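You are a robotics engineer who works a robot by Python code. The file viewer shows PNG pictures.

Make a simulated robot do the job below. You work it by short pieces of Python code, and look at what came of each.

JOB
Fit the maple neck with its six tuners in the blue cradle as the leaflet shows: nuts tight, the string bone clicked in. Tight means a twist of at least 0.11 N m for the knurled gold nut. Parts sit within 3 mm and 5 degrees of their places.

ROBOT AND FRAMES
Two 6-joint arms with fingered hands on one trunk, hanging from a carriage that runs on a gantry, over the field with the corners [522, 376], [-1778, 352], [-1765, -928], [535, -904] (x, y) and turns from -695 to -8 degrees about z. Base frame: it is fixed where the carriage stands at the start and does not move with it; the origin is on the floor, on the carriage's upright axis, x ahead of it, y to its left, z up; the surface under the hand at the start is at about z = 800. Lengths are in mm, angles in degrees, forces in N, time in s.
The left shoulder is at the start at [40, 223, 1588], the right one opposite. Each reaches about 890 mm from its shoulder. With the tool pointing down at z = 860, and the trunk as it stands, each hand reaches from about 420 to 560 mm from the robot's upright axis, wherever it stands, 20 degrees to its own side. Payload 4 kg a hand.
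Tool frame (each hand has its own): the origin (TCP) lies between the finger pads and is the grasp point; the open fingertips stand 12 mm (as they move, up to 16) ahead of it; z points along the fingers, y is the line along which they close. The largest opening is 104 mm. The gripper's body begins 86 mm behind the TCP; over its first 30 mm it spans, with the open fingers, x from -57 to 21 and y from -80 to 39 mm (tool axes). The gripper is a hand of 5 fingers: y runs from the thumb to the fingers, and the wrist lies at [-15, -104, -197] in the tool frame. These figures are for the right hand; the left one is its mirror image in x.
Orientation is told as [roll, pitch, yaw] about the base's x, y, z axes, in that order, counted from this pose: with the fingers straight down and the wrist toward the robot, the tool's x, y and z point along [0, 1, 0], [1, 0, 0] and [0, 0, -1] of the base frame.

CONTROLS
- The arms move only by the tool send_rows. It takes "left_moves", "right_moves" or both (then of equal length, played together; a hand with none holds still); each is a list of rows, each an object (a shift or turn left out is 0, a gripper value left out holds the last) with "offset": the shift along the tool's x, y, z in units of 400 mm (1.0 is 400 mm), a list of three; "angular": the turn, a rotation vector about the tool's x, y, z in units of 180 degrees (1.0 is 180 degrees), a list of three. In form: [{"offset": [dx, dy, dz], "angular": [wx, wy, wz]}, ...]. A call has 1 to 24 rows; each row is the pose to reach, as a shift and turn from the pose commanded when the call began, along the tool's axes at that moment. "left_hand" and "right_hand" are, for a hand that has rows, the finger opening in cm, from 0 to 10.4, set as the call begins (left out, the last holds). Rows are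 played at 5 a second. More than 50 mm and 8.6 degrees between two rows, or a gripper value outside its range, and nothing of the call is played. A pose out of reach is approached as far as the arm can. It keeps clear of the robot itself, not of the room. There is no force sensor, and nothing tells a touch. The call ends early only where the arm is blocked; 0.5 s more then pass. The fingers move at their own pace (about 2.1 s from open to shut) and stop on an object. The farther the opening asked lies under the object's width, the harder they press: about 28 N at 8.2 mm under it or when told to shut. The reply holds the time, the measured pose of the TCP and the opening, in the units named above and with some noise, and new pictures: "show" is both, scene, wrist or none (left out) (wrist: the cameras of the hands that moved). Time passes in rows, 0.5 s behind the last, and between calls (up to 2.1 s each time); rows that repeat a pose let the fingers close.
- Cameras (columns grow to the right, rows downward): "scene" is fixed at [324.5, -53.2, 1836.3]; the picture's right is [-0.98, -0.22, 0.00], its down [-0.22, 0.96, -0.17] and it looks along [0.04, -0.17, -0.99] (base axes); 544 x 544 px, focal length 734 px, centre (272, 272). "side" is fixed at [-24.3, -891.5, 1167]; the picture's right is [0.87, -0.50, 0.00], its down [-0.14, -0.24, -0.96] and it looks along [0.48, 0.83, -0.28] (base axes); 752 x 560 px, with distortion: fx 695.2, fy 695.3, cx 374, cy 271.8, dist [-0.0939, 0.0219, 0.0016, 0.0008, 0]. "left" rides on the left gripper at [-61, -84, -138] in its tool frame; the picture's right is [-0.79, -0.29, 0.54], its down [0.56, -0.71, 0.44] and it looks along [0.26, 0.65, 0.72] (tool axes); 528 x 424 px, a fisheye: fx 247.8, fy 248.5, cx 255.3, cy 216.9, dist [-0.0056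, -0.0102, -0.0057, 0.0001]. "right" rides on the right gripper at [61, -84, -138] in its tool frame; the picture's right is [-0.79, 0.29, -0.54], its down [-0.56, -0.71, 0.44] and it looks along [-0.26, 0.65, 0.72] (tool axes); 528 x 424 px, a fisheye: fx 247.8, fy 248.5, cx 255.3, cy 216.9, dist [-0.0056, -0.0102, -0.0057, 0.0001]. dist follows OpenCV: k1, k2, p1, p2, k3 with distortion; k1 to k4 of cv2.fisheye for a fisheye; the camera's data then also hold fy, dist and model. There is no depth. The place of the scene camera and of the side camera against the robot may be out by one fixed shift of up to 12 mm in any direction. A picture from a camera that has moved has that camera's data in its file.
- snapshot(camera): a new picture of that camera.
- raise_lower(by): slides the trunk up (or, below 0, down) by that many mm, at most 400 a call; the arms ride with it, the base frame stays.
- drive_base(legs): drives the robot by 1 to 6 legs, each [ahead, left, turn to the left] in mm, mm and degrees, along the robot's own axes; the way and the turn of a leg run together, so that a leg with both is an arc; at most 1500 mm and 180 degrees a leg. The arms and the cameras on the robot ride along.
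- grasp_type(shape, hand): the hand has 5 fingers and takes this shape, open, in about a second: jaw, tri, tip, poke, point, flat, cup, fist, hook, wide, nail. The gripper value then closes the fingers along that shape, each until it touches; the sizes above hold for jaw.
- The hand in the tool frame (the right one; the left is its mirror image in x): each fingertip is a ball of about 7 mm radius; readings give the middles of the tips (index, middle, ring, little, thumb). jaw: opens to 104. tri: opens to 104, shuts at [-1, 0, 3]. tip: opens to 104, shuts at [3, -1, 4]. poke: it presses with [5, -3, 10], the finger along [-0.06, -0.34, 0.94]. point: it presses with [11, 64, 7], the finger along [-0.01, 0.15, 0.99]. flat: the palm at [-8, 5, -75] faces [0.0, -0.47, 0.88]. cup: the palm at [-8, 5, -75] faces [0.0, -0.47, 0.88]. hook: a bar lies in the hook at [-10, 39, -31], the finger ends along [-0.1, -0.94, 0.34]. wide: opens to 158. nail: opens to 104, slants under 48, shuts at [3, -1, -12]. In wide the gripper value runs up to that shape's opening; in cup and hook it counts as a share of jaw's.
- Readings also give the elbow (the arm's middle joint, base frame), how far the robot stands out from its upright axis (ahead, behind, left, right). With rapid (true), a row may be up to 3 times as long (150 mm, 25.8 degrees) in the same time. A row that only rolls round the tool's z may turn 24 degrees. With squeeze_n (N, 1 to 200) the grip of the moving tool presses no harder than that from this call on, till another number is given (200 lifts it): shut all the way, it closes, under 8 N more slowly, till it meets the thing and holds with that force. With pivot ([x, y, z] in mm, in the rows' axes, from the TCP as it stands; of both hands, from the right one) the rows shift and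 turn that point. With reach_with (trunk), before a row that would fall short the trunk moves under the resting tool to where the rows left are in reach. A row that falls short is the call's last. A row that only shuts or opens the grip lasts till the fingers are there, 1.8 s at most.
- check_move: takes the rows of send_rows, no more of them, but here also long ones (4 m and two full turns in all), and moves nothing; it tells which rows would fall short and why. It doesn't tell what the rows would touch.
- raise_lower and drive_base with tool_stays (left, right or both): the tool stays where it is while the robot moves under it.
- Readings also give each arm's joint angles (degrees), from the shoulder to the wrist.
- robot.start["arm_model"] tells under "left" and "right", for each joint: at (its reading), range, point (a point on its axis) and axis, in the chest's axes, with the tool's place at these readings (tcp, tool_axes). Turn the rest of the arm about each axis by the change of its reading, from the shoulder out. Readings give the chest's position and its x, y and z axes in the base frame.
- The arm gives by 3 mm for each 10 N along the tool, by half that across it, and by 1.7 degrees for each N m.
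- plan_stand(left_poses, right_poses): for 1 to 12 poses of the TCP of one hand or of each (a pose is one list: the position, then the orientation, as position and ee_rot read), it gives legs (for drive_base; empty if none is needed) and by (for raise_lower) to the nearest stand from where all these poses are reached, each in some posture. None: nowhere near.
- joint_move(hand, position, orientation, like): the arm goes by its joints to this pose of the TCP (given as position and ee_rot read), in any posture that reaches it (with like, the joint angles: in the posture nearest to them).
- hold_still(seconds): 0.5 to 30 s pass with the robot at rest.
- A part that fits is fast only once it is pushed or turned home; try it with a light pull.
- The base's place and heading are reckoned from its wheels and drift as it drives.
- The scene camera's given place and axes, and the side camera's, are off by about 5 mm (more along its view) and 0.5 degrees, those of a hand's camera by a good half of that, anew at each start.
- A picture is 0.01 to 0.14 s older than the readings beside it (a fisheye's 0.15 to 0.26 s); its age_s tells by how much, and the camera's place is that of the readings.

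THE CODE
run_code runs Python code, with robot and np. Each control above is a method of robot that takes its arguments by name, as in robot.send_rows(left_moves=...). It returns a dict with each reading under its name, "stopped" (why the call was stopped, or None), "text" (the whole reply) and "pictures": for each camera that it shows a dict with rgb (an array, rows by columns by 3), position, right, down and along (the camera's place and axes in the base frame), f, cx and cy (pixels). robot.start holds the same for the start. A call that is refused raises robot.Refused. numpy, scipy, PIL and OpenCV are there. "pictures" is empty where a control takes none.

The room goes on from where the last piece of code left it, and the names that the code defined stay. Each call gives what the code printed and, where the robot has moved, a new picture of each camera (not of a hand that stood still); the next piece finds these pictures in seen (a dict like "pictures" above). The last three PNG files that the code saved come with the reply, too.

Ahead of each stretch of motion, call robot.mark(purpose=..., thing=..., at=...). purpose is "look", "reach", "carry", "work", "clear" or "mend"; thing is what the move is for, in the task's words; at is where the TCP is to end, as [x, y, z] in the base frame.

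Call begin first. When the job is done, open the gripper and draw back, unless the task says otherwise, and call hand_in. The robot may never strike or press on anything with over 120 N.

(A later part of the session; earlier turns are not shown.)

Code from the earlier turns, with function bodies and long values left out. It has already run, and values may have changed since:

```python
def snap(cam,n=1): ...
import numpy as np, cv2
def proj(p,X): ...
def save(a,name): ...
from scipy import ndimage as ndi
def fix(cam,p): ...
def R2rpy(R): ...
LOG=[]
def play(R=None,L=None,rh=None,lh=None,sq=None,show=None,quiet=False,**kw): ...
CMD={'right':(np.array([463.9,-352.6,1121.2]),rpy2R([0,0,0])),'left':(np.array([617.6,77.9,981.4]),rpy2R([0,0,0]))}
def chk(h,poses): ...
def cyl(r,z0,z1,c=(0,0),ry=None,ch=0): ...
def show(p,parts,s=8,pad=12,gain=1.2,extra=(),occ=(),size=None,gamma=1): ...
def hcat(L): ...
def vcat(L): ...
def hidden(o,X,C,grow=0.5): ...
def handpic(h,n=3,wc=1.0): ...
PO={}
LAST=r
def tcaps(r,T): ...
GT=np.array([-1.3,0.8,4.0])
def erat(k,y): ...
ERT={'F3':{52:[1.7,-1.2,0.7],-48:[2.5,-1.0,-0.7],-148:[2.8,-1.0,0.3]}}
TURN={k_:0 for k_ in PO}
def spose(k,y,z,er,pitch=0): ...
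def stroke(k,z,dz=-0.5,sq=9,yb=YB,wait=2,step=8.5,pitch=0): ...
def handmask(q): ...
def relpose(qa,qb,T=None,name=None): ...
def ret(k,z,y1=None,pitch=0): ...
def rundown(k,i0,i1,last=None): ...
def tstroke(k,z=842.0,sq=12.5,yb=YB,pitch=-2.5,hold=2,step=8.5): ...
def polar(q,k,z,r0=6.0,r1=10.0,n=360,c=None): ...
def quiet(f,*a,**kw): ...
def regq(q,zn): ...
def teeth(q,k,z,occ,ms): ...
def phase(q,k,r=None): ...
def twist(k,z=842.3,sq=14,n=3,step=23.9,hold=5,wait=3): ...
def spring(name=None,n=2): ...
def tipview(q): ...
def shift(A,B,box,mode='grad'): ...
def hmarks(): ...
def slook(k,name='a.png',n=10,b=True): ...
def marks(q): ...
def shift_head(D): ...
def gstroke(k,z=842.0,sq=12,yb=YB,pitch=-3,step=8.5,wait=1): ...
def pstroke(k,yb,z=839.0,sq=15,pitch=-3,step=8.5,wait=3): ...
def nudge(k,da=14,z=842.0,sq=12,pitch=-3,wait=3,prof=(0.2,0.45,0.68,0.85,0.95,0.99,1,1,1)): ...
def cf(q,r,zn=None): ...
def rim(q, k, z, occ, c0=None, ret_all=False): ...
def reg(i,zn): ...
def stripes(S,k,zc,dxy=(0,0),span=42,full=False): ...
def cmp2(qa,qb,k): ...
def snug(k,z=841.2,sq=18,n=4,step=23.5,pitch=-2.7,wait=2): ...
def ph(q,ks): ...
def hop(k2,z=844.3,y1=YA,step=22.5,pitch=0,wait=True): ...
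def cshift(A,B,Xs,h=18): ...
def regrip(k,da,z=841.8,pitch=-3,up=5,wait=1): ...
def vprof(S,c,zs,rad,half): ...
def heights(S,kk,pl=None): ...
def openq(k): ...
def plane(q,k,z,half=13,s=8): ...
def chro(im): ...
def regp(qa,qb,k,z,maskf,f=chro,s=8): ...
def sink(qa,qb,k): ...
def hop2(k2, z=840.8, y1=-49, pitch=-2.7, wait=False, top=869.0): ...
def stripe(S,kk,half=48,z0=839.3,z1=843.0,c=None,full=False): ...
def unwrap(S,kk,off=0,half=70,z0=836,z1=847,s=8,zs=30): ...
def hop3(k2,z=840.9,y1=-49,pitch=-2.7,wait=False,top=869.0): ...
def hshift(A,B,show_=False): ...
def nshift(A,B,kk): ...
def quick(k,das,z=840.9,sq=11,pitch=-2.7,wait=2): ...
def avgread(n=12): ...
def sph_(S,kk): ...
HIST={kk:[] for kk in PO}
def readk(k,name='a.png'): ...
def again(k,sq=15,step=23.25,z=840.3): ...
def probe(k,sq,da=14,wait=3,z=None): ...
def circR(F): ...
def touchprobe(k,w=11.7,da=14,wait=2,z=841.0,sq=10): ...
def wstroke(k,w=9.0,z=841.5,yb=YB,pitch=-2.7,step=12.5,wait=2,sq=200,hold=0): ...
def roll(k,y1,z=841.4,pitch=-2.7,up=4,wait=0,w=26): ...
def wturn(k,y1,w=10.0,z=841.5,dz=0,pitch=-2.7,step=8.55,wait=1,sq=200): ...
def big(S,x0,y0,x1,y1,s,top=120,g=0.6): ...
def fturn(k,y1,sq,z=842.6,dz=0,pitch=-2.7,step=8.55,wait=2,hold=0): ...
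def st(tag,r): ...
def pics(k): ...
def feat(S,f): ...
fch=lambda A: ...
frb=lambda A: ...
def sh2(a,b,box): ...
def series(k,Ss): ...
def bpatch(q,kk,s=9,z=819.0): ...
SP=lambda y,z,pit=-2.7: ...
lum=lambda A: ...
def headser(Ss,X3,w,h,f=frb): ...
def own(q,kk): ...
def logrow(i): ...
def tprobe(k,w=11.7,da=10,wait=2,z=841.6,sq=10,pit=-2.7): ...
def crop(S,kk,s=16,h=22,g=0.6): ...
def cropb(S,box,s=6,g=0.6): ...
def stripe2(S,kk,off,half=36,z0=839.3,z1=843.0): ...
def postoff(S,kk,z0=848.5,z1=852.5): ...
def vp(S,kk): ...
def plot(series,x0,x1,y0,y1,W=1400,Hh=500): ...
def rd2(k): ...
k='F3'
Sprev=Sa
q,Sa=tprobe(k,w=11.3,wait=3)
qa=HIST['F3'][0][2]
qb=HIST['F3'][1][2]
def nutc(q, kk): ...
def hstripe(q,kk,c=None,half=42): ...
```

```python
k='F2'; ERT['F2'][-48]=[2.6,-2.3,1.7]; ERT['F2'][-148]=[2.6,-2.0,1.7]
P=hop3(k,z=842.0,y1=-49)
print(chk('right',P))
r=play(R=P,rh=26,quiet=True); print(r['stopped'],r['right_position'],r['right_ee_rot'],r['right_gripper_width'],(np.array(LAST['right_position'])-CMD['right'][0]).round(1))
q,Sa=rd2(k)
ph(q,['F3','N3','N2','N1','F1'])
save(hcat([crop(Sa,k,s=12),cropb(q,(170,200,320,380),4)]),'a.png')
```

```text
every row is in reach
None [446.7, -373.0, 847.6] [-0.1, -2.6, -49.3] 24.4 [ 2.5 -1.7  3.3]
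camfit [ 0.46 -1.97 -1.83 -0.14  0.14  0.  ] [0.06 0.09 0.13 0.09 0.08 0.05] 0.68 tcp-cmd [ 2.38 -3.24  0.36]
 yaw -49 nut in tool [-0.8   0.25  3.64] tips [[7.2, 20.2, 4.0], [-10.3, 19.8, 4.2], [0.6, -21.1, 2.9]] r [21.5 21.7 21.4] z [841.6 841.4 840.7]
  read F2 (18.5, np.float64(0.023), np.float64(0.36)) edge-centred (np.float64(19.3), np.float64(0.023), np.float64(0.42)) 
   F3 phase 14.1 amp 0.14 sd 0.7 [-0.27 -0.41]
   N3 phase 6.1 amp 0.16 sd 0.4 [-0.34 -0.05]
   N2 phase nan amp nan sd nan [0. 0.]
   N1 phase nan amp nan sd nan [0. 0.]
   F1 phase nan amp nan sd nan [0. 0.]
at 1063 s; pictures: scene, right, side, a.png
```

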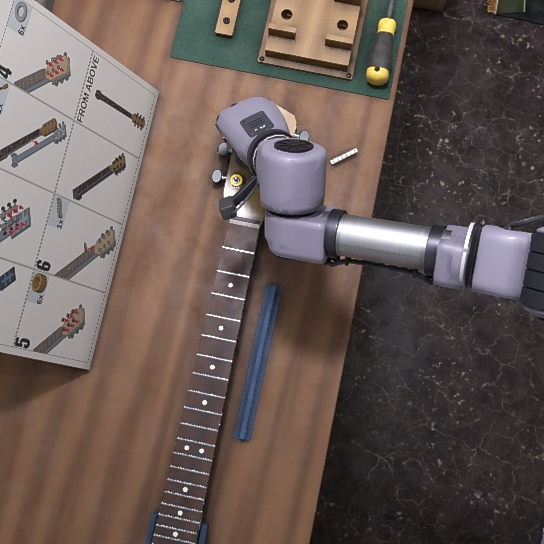

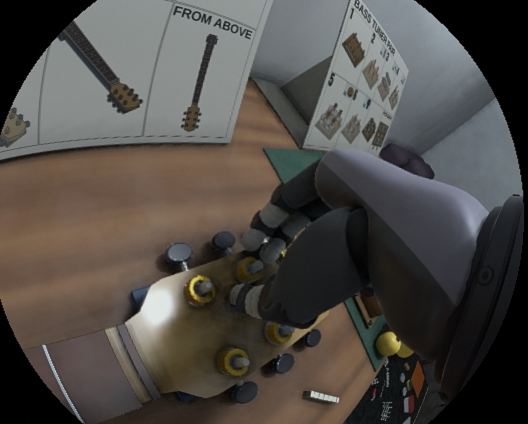

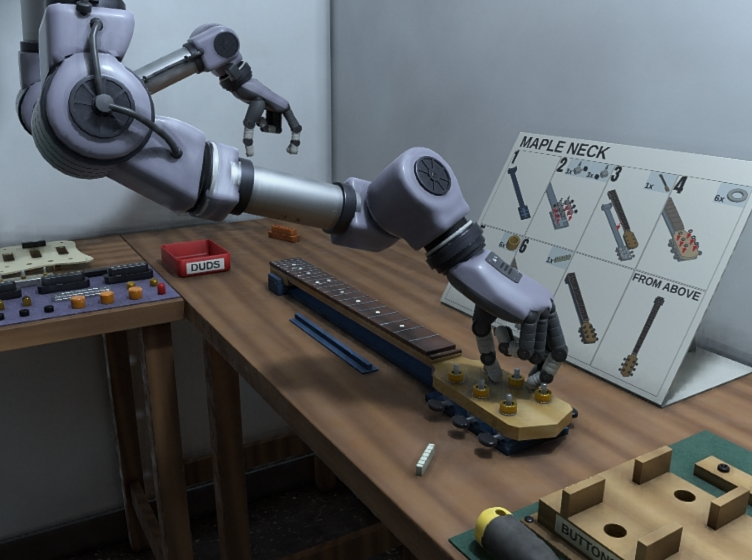

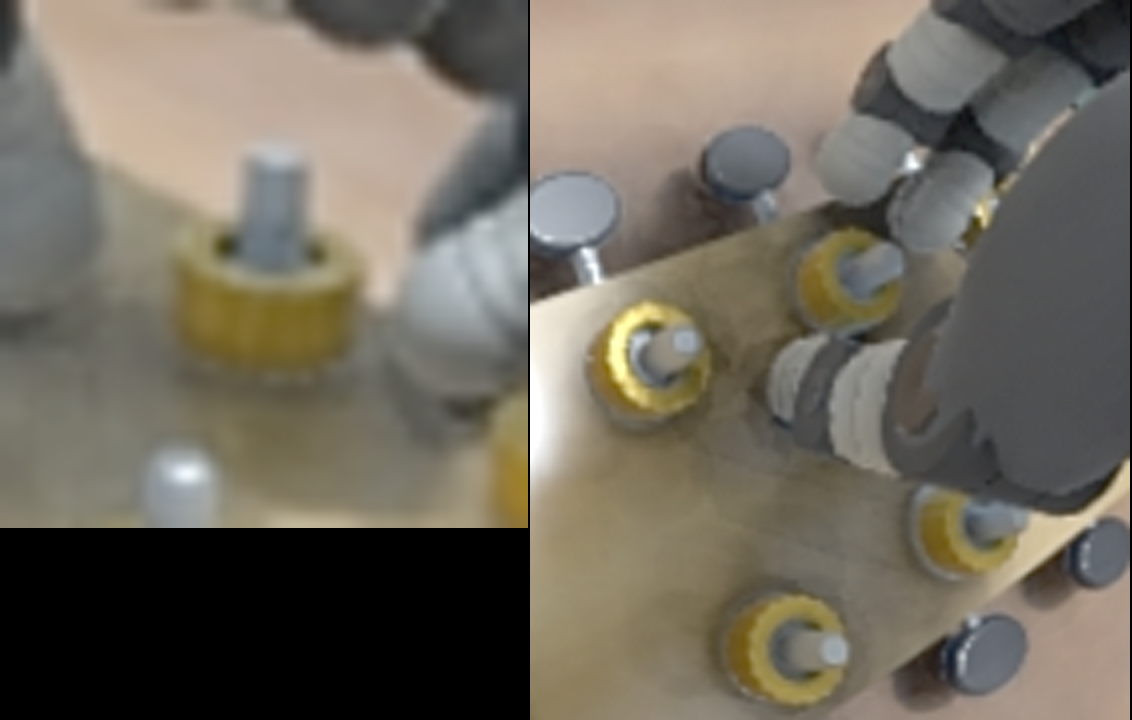

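```python
Sprev=Sa
q,Sa=tprobe(k,w=11.3,wait=3,da=12)
ph(q,['F3','N3'])
print([hstripe(h[2],k) for h in HIST[k]])
for i in range(len(LOG)):
    r=LOG[i][1]
    if 400<r['clock']<=566 and r['right_gripper_width']<20 and r['right_shape']=='tri':
        try: print(logrow(i))
        except Exception as e: pass
```

```text
touch F2 11.3 None w 11.8 [[6.2, 12.2, 3.0], [-10.7, 11.0, 2.6], [-0.3, -12.4, 1.7]] (array([-1.5 ,  1.08]), np.float64(13.530112420747324)) meas-cmd [ 1.7 -1.1  3. ] [-0.1, -2.7, -61.0] 1065.7
camfit [ 0.81 -1.84 -1.41 -0.1   0.11 -0.44] [0.05 0.08 0.13 0.09 0.07 0.05] 0.71 tcp-cmd [ 1.58 -3.1   0.23]
 yaw -50 nut in tool [-0.28  0.91  3.14] tips [[6.6, 20.2, 3.7], [-10.3, 19.8, 4.1], [0.8, -20.9, 3.1]] r [20.5 21.4 21.8] z [841.3 841.  840. ]
  read F2 (12.7, np.float64(0.029), np.float64(0.43)) edge-centred (np.float64(13.3), np.float64(0.028), np.float64(0.38)) change -5.8, follow -12.0
   F2 nut (array([0.04, 0.07]), np.float32(0.97)) post (array([0.05, 0.03]), np.float32(0.99))
   F3 phase 13.9 amp 0.15 sd 0.9 [-0.18 -0.37]
   N3 phase 6.9 amp 0.18 sd 0.4 [-0.26 -0.23]
[(7.1, 0.006, array([ 0.62, -0.08])), (19.0, 0.029, array([0.29, 0.32]))]
198 t409 F3 tri yaw -137.0/-137.2 w  11.8 R 13.3 tipz [842.8, 843.6, 842.9] dz  0.1 dxy [2.8, -1.7] 
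200 t419 F3 tri yaw -137.0/-137.4 w  10.3 R 13.5 tipz [845.6, 846.0, 844.9] dz  1.9 dxy [3.0, -2.2] 
202 t427 F3 tri yaw  -48.0/ -48.2 w   8.6 R  9.5 tipz [849.0, 847.6, 850.5] dz  4.0 dxy [3.8, -1.7] 
204 t432 F3 tri yaw -137.0/-137.1 w   6.3 R  9.8 tipz [844.4, 844.0, 845.6] dz  3.9 dxy [4.6, 1.1] 
207 t444 N3 tri yaw -142.0/-142.0 w  10.5 R 13.1 tipz [843.8, 845.6, 845.0] dz  0.7 dxy [2.0, -2.3] 
209 t454 N3 tri yaw -142.0/-142.2 w  11.9 R 13.5 tipz [844.7, 845.0, 847.2] dz  1.8 dxy [1.7, -2.6] 
211 t464 N3 tri yaw -142.0/-142.3 w   7.5 R 12.7 tipz [843.5, 845.3, 845.2] dz  1.4 dxy [2.7, -1.9] 
213 t475 N3 tri yaw -142.0/-142.0 w  10.3 R 13.3 tipz [844.2, 844.2, 846.0] dz  1.8 dxy [1.8, -2.6] 
215 t485 N3 tri yaw -142.0/-142.1 w   9.3 R 13.0 tipz [843.2, 843.2, 844.0] dz  1.4 dxy [2.7, -0.9] 
218 t495 N3 tri yaw -134.5/-134.7 w  10.9 R 12.0 tipz [845.0, 844.5, 844.7] dz  1.5 dxy [2.0, -2.2] 
221 t502 N3 tri yaw -134.7/-135.0 w   8.2 R  9.6 tipz [845.8, 844.6, 849.6] dz  2.6 dxy [2.6, -1.5] 
224 t512 N2 tri yaw -134.5/-134.9 w   4.6 R 13.1 tipz [844.5, 845.4, 846.0] dz  0.5 dxy [2.2, -1.5] 
227 t523 N2 tri yaw -141.5/-141.6 w  11.2 R 13.1 tipz [846.7, 845.8, 846.2] dz  0.5 dxy [1.7, -1.6] 
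228 t524 N2 tri yaw -141.5/-141.6 w  12.6 R 13.0 tipz [845.8, 845.3, 845.2] dz  2.5 dxy [0.7, -2.3] 
231 t536 N2 tri yaw -142.0/-142.2 w   4.3 R 12.8 tipz [843.4, 843.6, 843.1] dz  1.0 dxy [1.2, -1.9] 
233 t547 N2 tri yaw -142.0/-142.4 w   6.1 R 11.5 tipz [842.4, 842.8, 843.0] dz -0.0 dxy [1.1, -1.4] 
235 t558 N2 tri yaw -142.0/-142.3 w   0.9 R 10.5 tipz [842.3, 843.3, 844.2] dz  1.0 dxy [1.3, -1.8]
at 1068 s; pictures: scene, right, side, c.png
```

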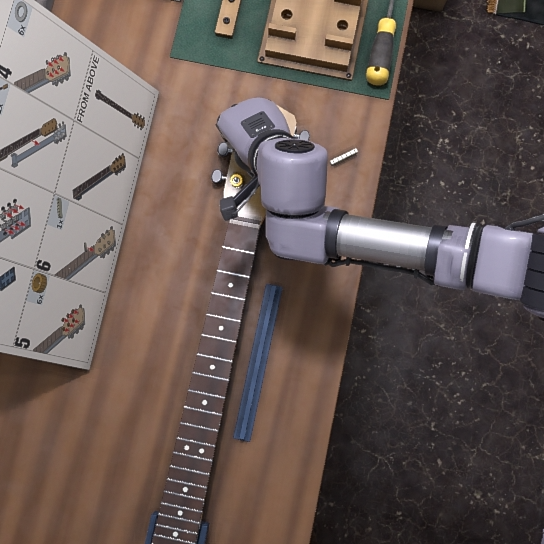

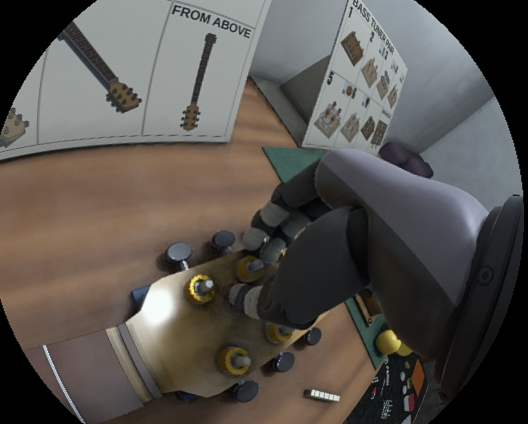

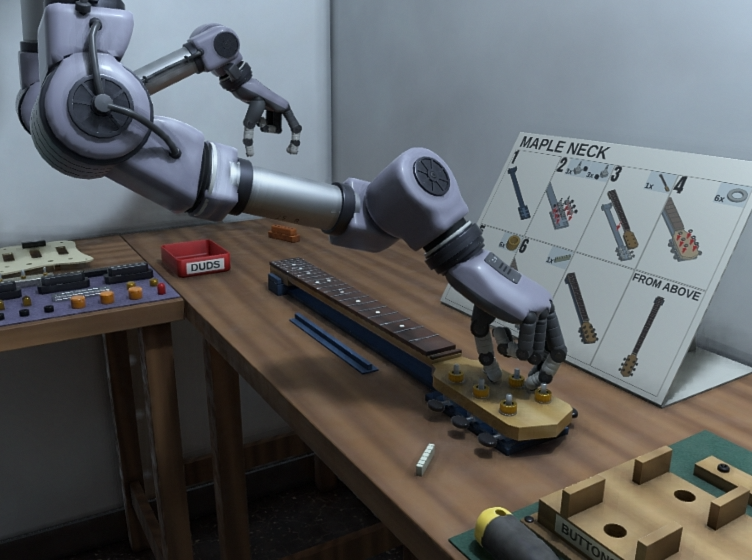

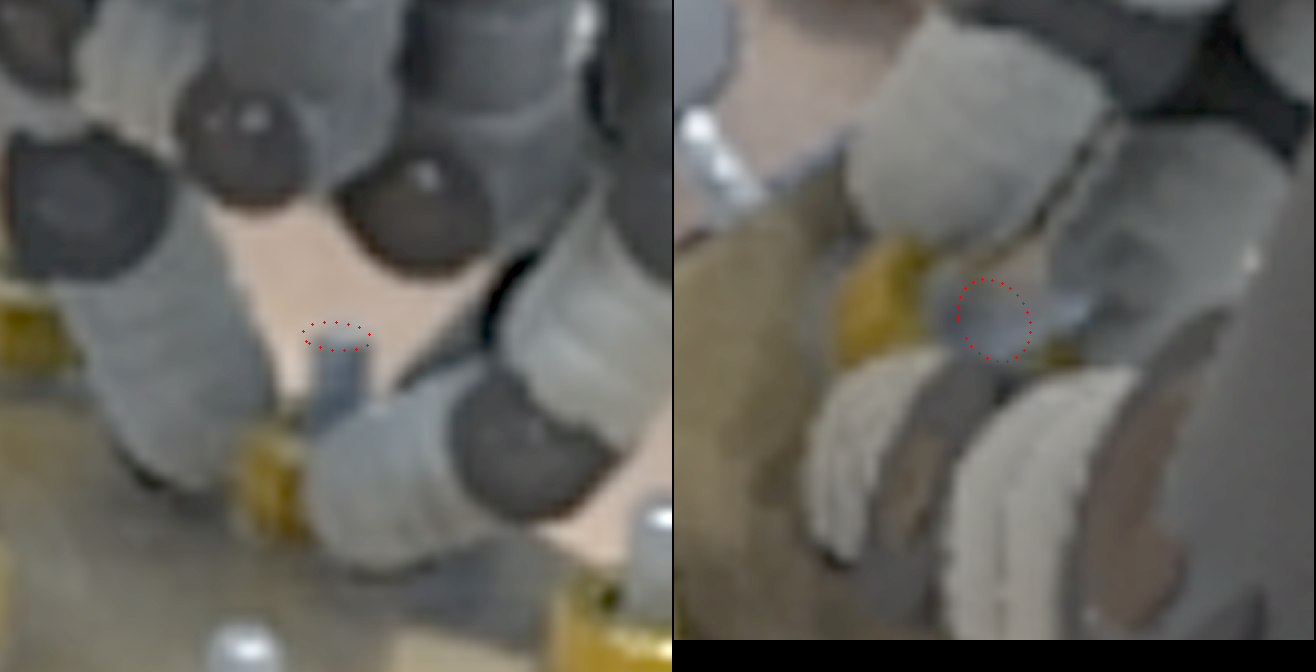

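```python
print('button',shift(HIST[k][0][2],HIST[k][1][2],(211,230,238,253)),'F3 button',shift(HIST[k][0][2],HIST[k][1][2],(165,242,195,268)))
robot.mark(purpose='work',thing='knurled gold nut',at=[PO[k][0],PO[k][1],846.0])
r=snug(k,z=841.0,sq=13,n=4,step=22.25)
r=regrip(k,90,z=841.8,pitch=-2.7,up=4,wait=2)
q,Sa=rd2(k); print(hstripe(q,k))
q,Sa=tprobe(k,w=11.3,wait=3,da=12); print(hstripe(q,k))
```

```text
button (array([-0.02, -1.39]), np.float32(0.91)) F3 button (array([-0.21, -1.03]), np.float32(0.92))
snug F2 to -139.0 None w 0.2 [[5.6, 9.0, 5.2], [-10.3, 6.4, 4.9], [0.6, -11.9, 3.2]] meas-cmd [ 2.6 -0.6  4.5] [0.4, -2.6, -139.0] 1069.3
camfit [ 0.8  -1.72 -1.43 -0.25 -0.06 -0.49] [0.05 0.09 0.13 0.09 0.07 0.05] 0.72 tcp-cmd [ 3.05 -3.27  0.32]
 yaw -50 nut in tool [-1.28 -0.22  3.38] tips [[6.4, 20.3, 4.3], [-9.6, 19.9, 5.0], [0.7, -21.0, 2.9]] r [21.9 21.8 20.9] z [841.2 840.5 840.3]
  read F2 (3.7, np.float64(0.03), np.float64(0.33)) edge-centred (np.float64(4.6), np.float64(0.03), np.float64(0.18)) change -9.0, follow -10.0
   F2 nut (array([-0.06,  0.03]), np.float32(0.96)) post (array([-0.12, -0.05]), np.float32(0.98))
(12.4, 0.02, array([ 0.76, -0.27]))
touch F2 11.3 None w 12.4 [[6.6, 12.2, 2.6], [-10.6, 11.2, 3.8], [0.2, -10.9, 2.2]] (array([-1.44,  1.99]), np.float64(12.993029711338966)) meas-cmd [ 2.8 -2.4  1.5] [0.0, -2.7, -61.1] 1076.4
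camfit [ 0.87 -1.55 -1.47  0.    0.17 -0.17] [0.06 0.09 0.13 0.1  0.08 0.06] 0.65 tcp-cmd [ 2.24 -3.39 -0.06]
 yaw -49 nut in tool [-0.6   0.28  2.82] tips [[7.3, 20.7, 3.8], [-9.3, 19.7, 4.4], [-0.7, -21.3, 2.7]] r [21.9 21.3 21.6] z [840.9 840.3 840.2]
  read F2 (13.0, np.float64(0.027), np.float64(0.51)) edge-centred (np.float64(13.7), np.float64(0.027), np.float64(0.33)) change -10.7, follow -12.0
   F2 nut (array([0.1 , 0.01]), np.float32(0.96)) post (array([0.18, 0.05]), np.float32(0.99))
(15.4, 0.018, array([ 0.11, -0.13]))
at 1082 s; pictures: scene, side, c.png
```

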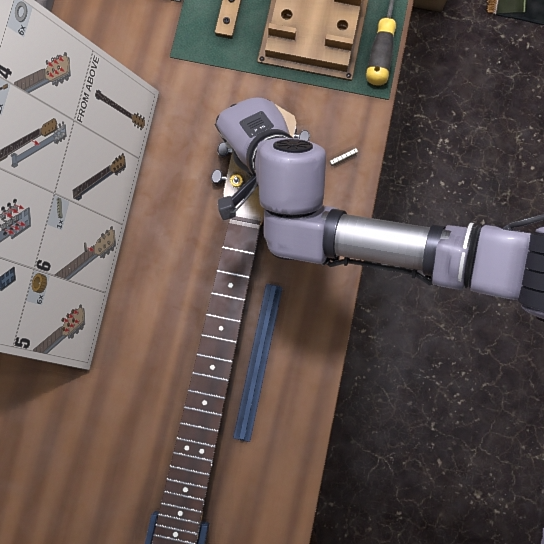

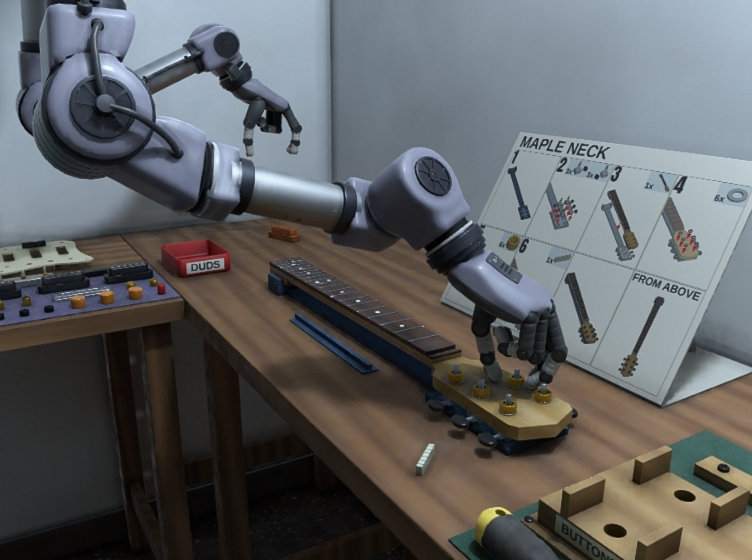

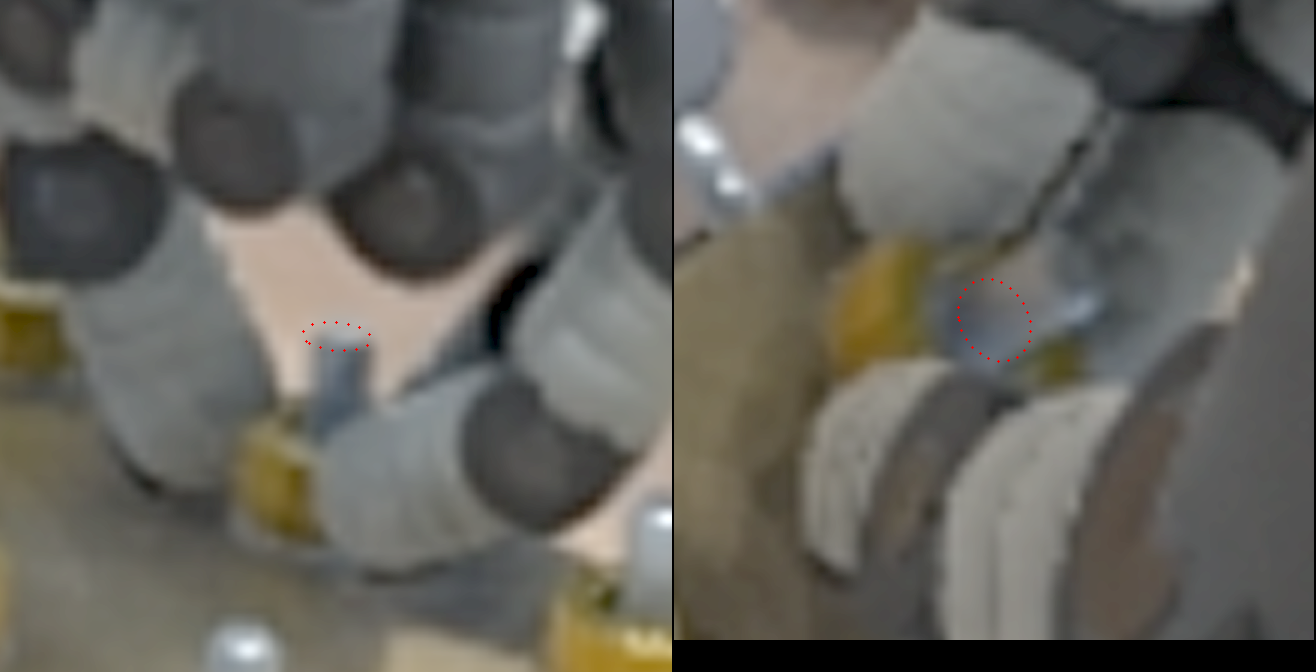

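```python
def pressturn(k,da=68,w=7.0,z=839.6,ztop=852.5,pit=-2.7,step=8.5):
    p0,R=CMD['right']; ya=R2rpy(R)[2]; P_=lambda y,z: spose(k,y,z,erat(k,y),pit)
    robot.mark(purpose='work',thing='knurled gold nut',at=[PO[k][0],PO[k][1],851.0])
    if (p0+R@GT+erat(k,ya))[2]<ztop-1: play(R=[P_(ya,848),P_(ya,ztop)],quiet=True)
    n=int(np.ceil(da/step)); P=[P_(ya,ztop),P_(ya,ztop-1),P_(ya,848),P_(ya-2,843.5),P_(ya-6,z)]+[P_(ya-6-(da-6)*i/n,z) for i in range(1,n+1)]
    r=play(R=P,rh=w,sq=25,quiet=True); TURN[k]+=da; print(logrow(len(LOG)-1),np.array(r['right_fingertips'])[[0,1,4]].tolist())
    Sq=fix('side',snap('side',6)); Qq=handpic('right',4)
    save(hcat([show(Sq,[cyl(3,853.8,853.9,PO[k])],s=12,size=56,gamma=0.6),show(Qq,[cyl(3,844.8,844.9,PO[k])],s=10,size=64,gamma=0.6)]),'c.png'); return r
r=pressturn(k,da=70)
```

```text
367 t1087 F2 tri yaw -119.0/-118.9 w   9.7 R 16.4 tipz [843.3, 841.0, 843.4] dz  5.0 dxy [5.6, -2.7]  [[5.3, 10.3, 4.2], [-9.7, 16.8, 6.7], [1.8, -12.8, 2.9]]
at 1087 s; pictures: scene, right, side, c.png
```

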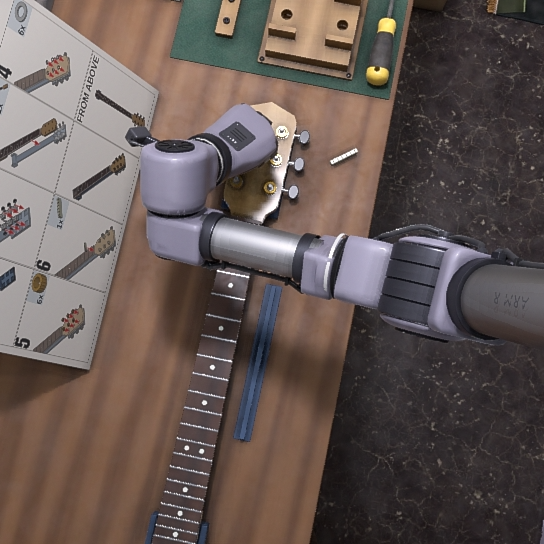

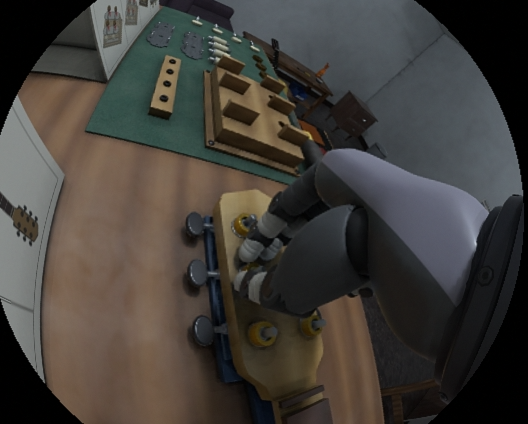

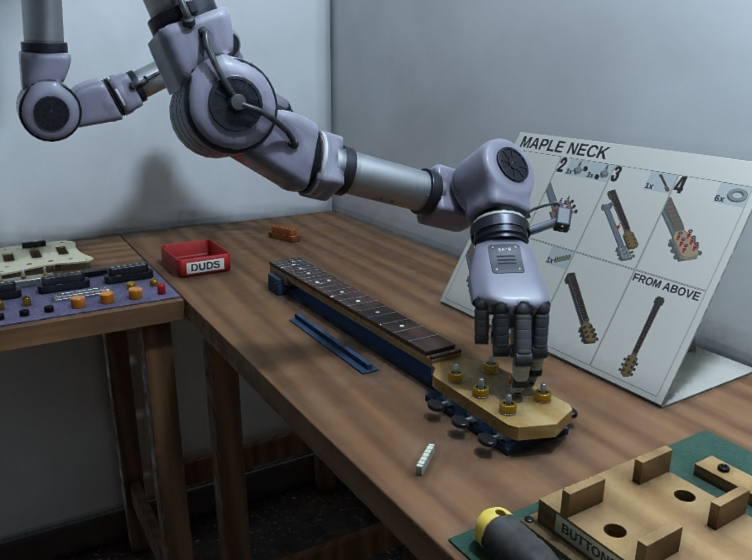

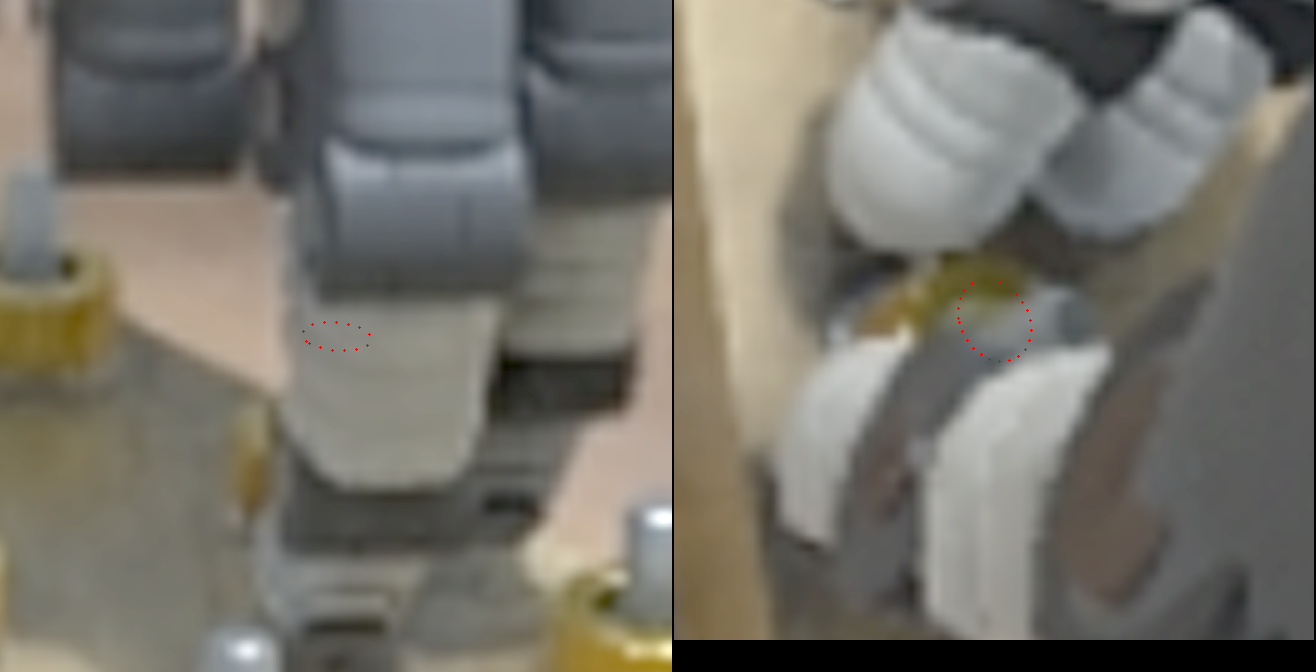

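```python
k='F1'
P=hop2(k,z=841.9,y1=-49,wait=True)
print(chk('right',P))
r=play(R=P,rh=26,quiet=True); print(r['stopped'],r['right_position'],r['right_ee_rot'],r['right_gripper_width'],(np.array(LAST['right_position'])-CMD['right'][0]).round(1))
q,Sa=rd2(k)
ph(q,['F2','F3','N2','N3'])
q,Sa=tprobe(k,w=11.3,wait=3,da=12); print(hstripe(HIST[k][-2][2],k),hstripe(q,k))
```

```text
every row is in reach
None [446.4, -418.0, 846.9] [-0.1, -2.9, -48.9] 26.8 [ 1.9 -4.4  3. ]
camfit [ 1.21 -1.72 -0.6  -0.57  0.25 -0.15] [0.05 0.05 0.11 0.08 0.06 0.04] 0.75 tcp-cmd [ 2.9  -4.05  1.27]
 yaw -49 nut in tool [-0.63 -0.75  4.11] tips [[7.0, 19.5, 3.6], [-9.5, 19.8, 4.6], [0.1, -20.7, 2.9]] r [21.6 22.4 20. ] z [842.5 841.7 841.1]
  read F1 (8.8, np.float64(0.035), np.float64(-0.7)) edge-centred (np.float64(8.7), np.float64(0.035), np.float64(0.33)) change -0.2, follow -10.0
   F1 nut (array([ 0.25, -0.11]), np.float32(0.97)) post (array([ 0.16, -0.16]), np.float32(0.99))
   F2 phase 15.4 amp 0.17 sd 0.8 [-0.05 -0.17]
   F3 phase 13.6 amp 0.23 sd 0.6 [ 0.11 -0.24]
   N2 phase 12.9 amp 0.16 sd 0.3 [0.37 0.13]
   N3 phase 6.0 amp 0.10 sd 1.7 [0.04 0.28]
touch F1 11.3 None w 11.2 [[7.4, 12.5, 4.4], [-9.7, 11.5, 3.8], [0.1, -14.3, 3.1]] (array([-0.46,  0.25]), np.float64(14.558373685721737)) meas-cmd [ 1.3 -3.8  3.3] [0.1, -3.1, -61.3] 1095.8
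camfit [ 0.84 -0.85 -0.88 -0.37  0.18 -0.15] [0.05 0.05 0.1  0.07 0.06 0.03] 0.69 tcp-cmd [ 2.48 -3.08  1.16]
 yaw -49 nut in tool [-0.96  0.3   3.75] tips [[6.9, 20.3, 3.9], [-9.7, 20.1, 3.6], [-0.4, -21.2, 2.7]] r [21.5 21.6 21.5] z [841.8 842.2 841. ]
  read F1 (15.1, np.float64(0.029), np.float64(-0.25)) edge-centred (np.float64(15.4), np.float64(0.029), np.float64(0.2)) change -13.7, follow -12.0
   F1 nut (array([0.53, 0.22]), np.float32(0.94)) post (array([0.55, 0.19]), np.float32(0.98))
(13.7, 0.006, array([-0.31,  1.45])) (19.6, 0.006, array([-0.05,  1.15]))
at 1102 s; pictures: scene, right, side, c.png
```

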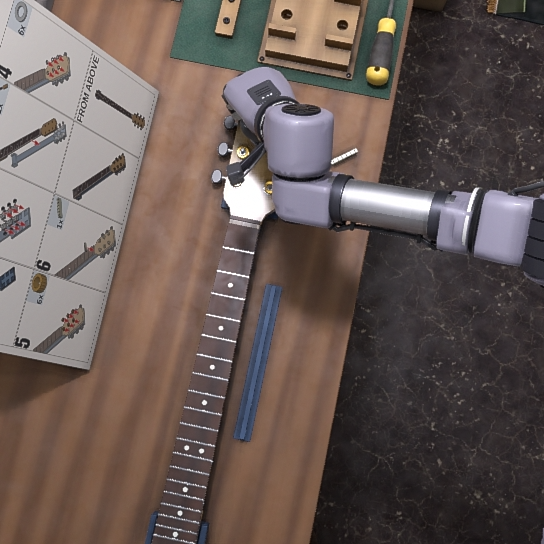

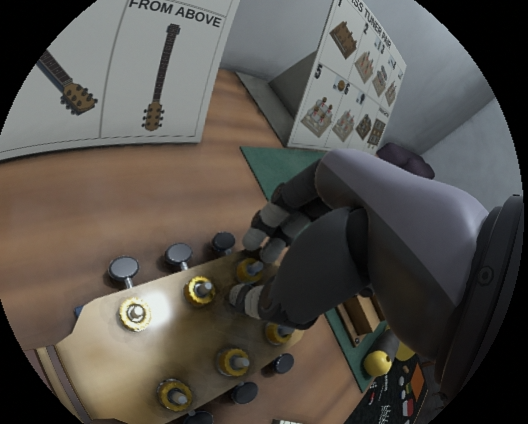

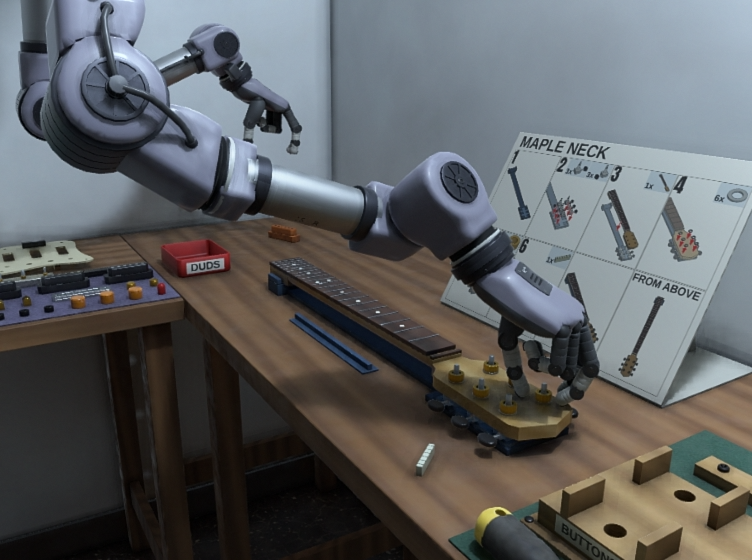

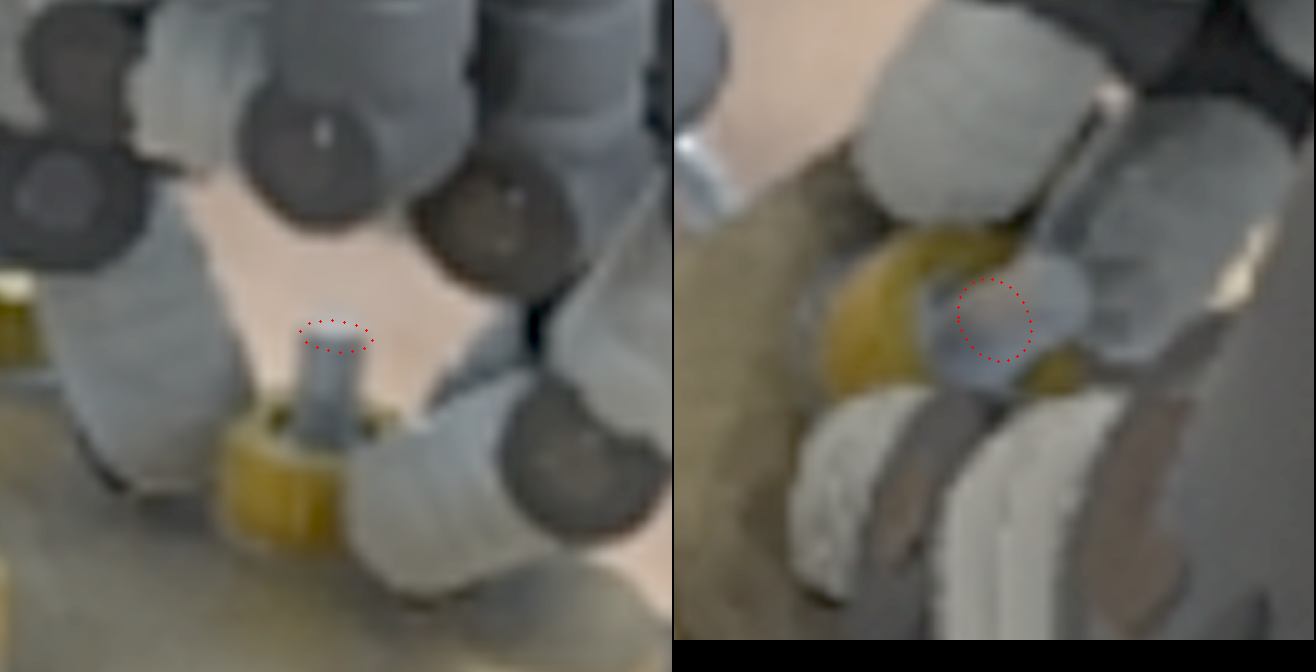

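```python
def stripe3(S,kk,off,lo=-50,hi=8,z0=839.0,z1=843.0,deg=3):
    c=np.array(PO[kk],float); C=np.array(S['position']); a0=np.arctan2(C[1]-c[1],C[0]-c[0]); t=np.array([-np.sin(a0),np.cos(a0)]); A=S['rgb'].astype(float); zs=np.linspace(z0,z1,7); c=c+off*t
    d=np.arange(lo,hi+0.1,1.0); th=a0+np.radians(d); P=np.array([[np.r_[c+8.2*np.array([np.cos(a),np.sin(a)]),z] for a in th] for z in zs])
    uv=proj(S,P.reshape(-1,3)); l=np.log(sum(ndi.map_coordinates(A[...,i],[uv[:,1],uv[:,0]],order=5) for i in range(2)).reshape(P.shape[:2])).mean(0)
    u=(d-(lo+hi)/2)/((hi-lo)/2); w=np.cos(u*1.2); B=np.c_[np.cos(18*th),np.sin(18*th),np.polynomial.legendre.legvander(u,deg)]
    s=np.linalg.lstsq(B*w[:,None],l*w,rcond=None)[0]; return round(float(np.degrees(np.arctan2(s[1],s[0]))/18)%20,1),round(float(np.hypot(*s[:2])),3)
def held(kk,tag=''):
    S=fix('side',snap('side',24)); po=postoff(S,kk)[0]; F=np.array(LAST['right_fingertips'])[[0,1,4]]
    print(tag,'yaw',LAST['right_ee_rot'][2],'w',LAST['right_gripper_width'],'R %.1f'%circR(F)[1],'post %.2f'%po,stripe3(S,kk,po),stripe3(S,kk,po,lo=-42,hi=0,deg=2)); return S
P_=lambda y,z=841.6: spose(k,y,z,erat(k,y),-2.7)
SS=[held(k,'open')]
robot.mark(purpose='work',thing='knurled gold nut',at=[PO[k][0],PO[k][1],846.0])
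play(R=[P_(-49)]*2,rh=11.3,sq=10,quiet=True); SS.append(held(k,'closed'))
play(R=[P_(-52),P_(-55)],quiet=True); SS.append(held(k,'-6'))
play(R=[P_(-58),P_(-61)],quiet=True); SS.append(held(k,'-12')); TURN[k]+=12
save(hcat([crop(S,k,s=11,h=16) for S in SS]),'a.png')
```

```text
open yaw -49.3 w 25.8 R 21.5 post -0.22 (13.6, 0.02) (13.5, 0.021)
closed yaw -49.3 w 10.7 R 12.0 post 0.59 (16.4, 0.113) (16.2, 0.144)
-6 yaw -55.2 w 12.3 R 12.9 post 0.49 (19.6, 0.049) (19.7, 0.066)
-12 yaw -61.0 w 10.9 R 13.0 post 0.41 (13.7, 0.086) (13.6, 0.117)
at 1109 s; pictures: scene, right, side, a.png
```

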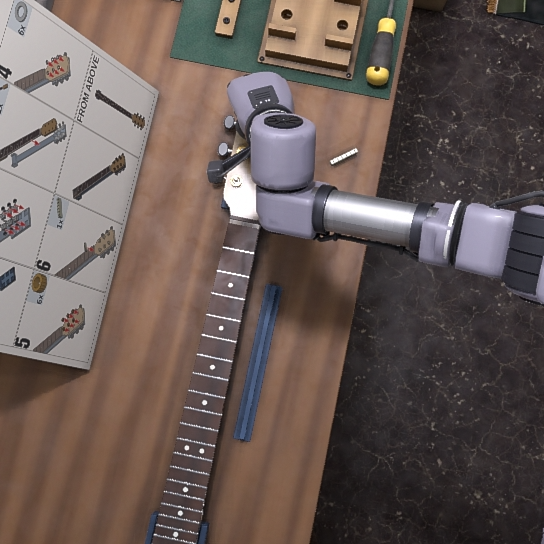

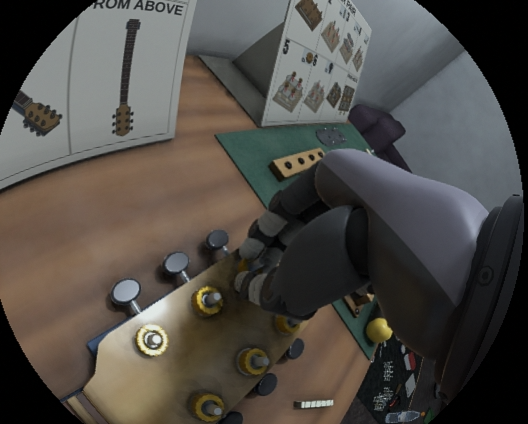

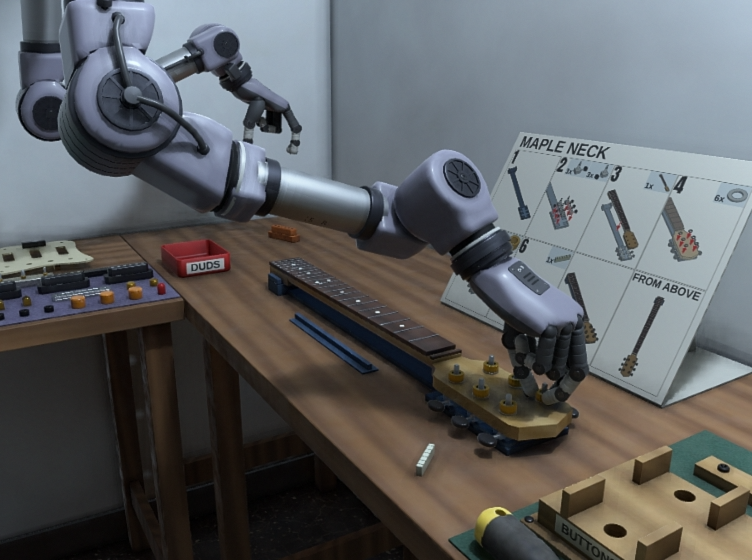

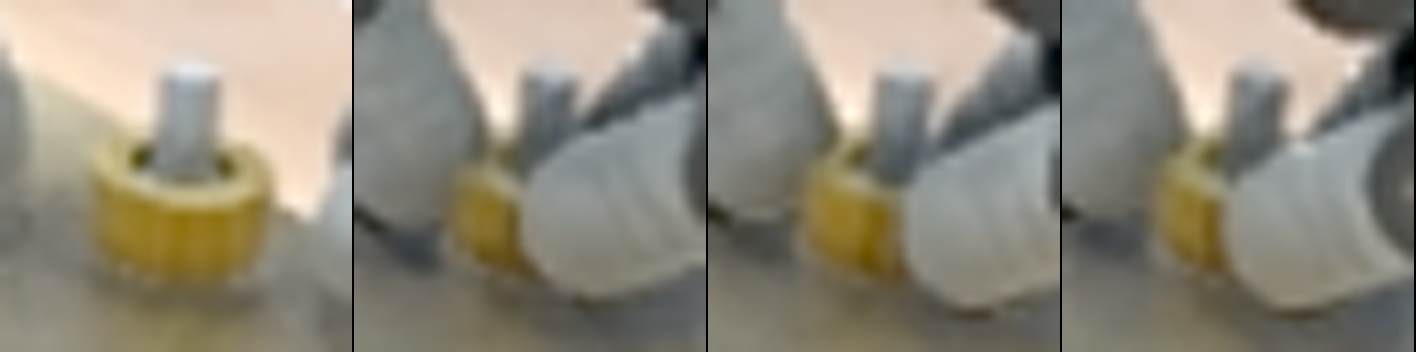

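```python
play(R=[P_(-61)],rh=28,quiet=True); SS.append(held(k,'opened'))
S=SS[-1]; print([stripe2(S,k,postoff(S,k)[0],half=h) for h in (24,30)],[stripe2(SS[0],k,postoff(SS[0],k)[0],half=h) for h in (24,30)])
def wall(S,kk):
    c=np.array(PO[kk],float); C=np.array(S['position']); a0=np.arctan2(C[1]-c[1],C[0]-c[0]); t=np.array([-np.sin(a0),np.cos(a0)]); A=S['rgb'].astype(float); c=c+postoff(S,kk)[0]*t
    d=np.arange(-70,50.1,1.0); th=a0+np.radians(d); P=np.array([[np.r_[c+8.2*np.array([np.cos(a),np.sin(a)]),z] for a in th] for z in np.linspace(839,843,7)])
    uv=proj(S,P.reshape(-1,3)); return d,np.log(sum(ndi.map_coordinates(A[...,i],[uv[:,1],uv[:,0]],order=5) for i in range(2)).reshape(P.shape[:2])).mean(0)
ser=[]
for i,(S,col) in enumerate(zip(SS,[(0,0,0),(220,0,0),(0,160,0),(0,0,220),(200,0,200)])):
    d,l=wall(S,k); ser.append((d/10,l-l[30:50].mean()-0.2*i,col))
save(vcat([hcat([crop(S,k,s=9,h=16) for S in SS]),plot(ser,-7,5,-1.2,0.4,Hh=700)]),'a.png')
```

```text
opened yaw -61.2 w 28.7 R 22.3 post 0.30 (9.9, 0.03) (9.8, 0.031)
[(np.float64(11.537930946526817), np.float64(0.022730853730848793)), (np.float64(12.627199265966688), np.float64(0.032249405798956396))] [(np.float64(15.713074375384492), np.float64(0.03163924780373566)), (np.float64(15.831642091063852), np.float64(0.03524001283285606))]
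at 1112 s; pictures: scene, right, side, a.png
```

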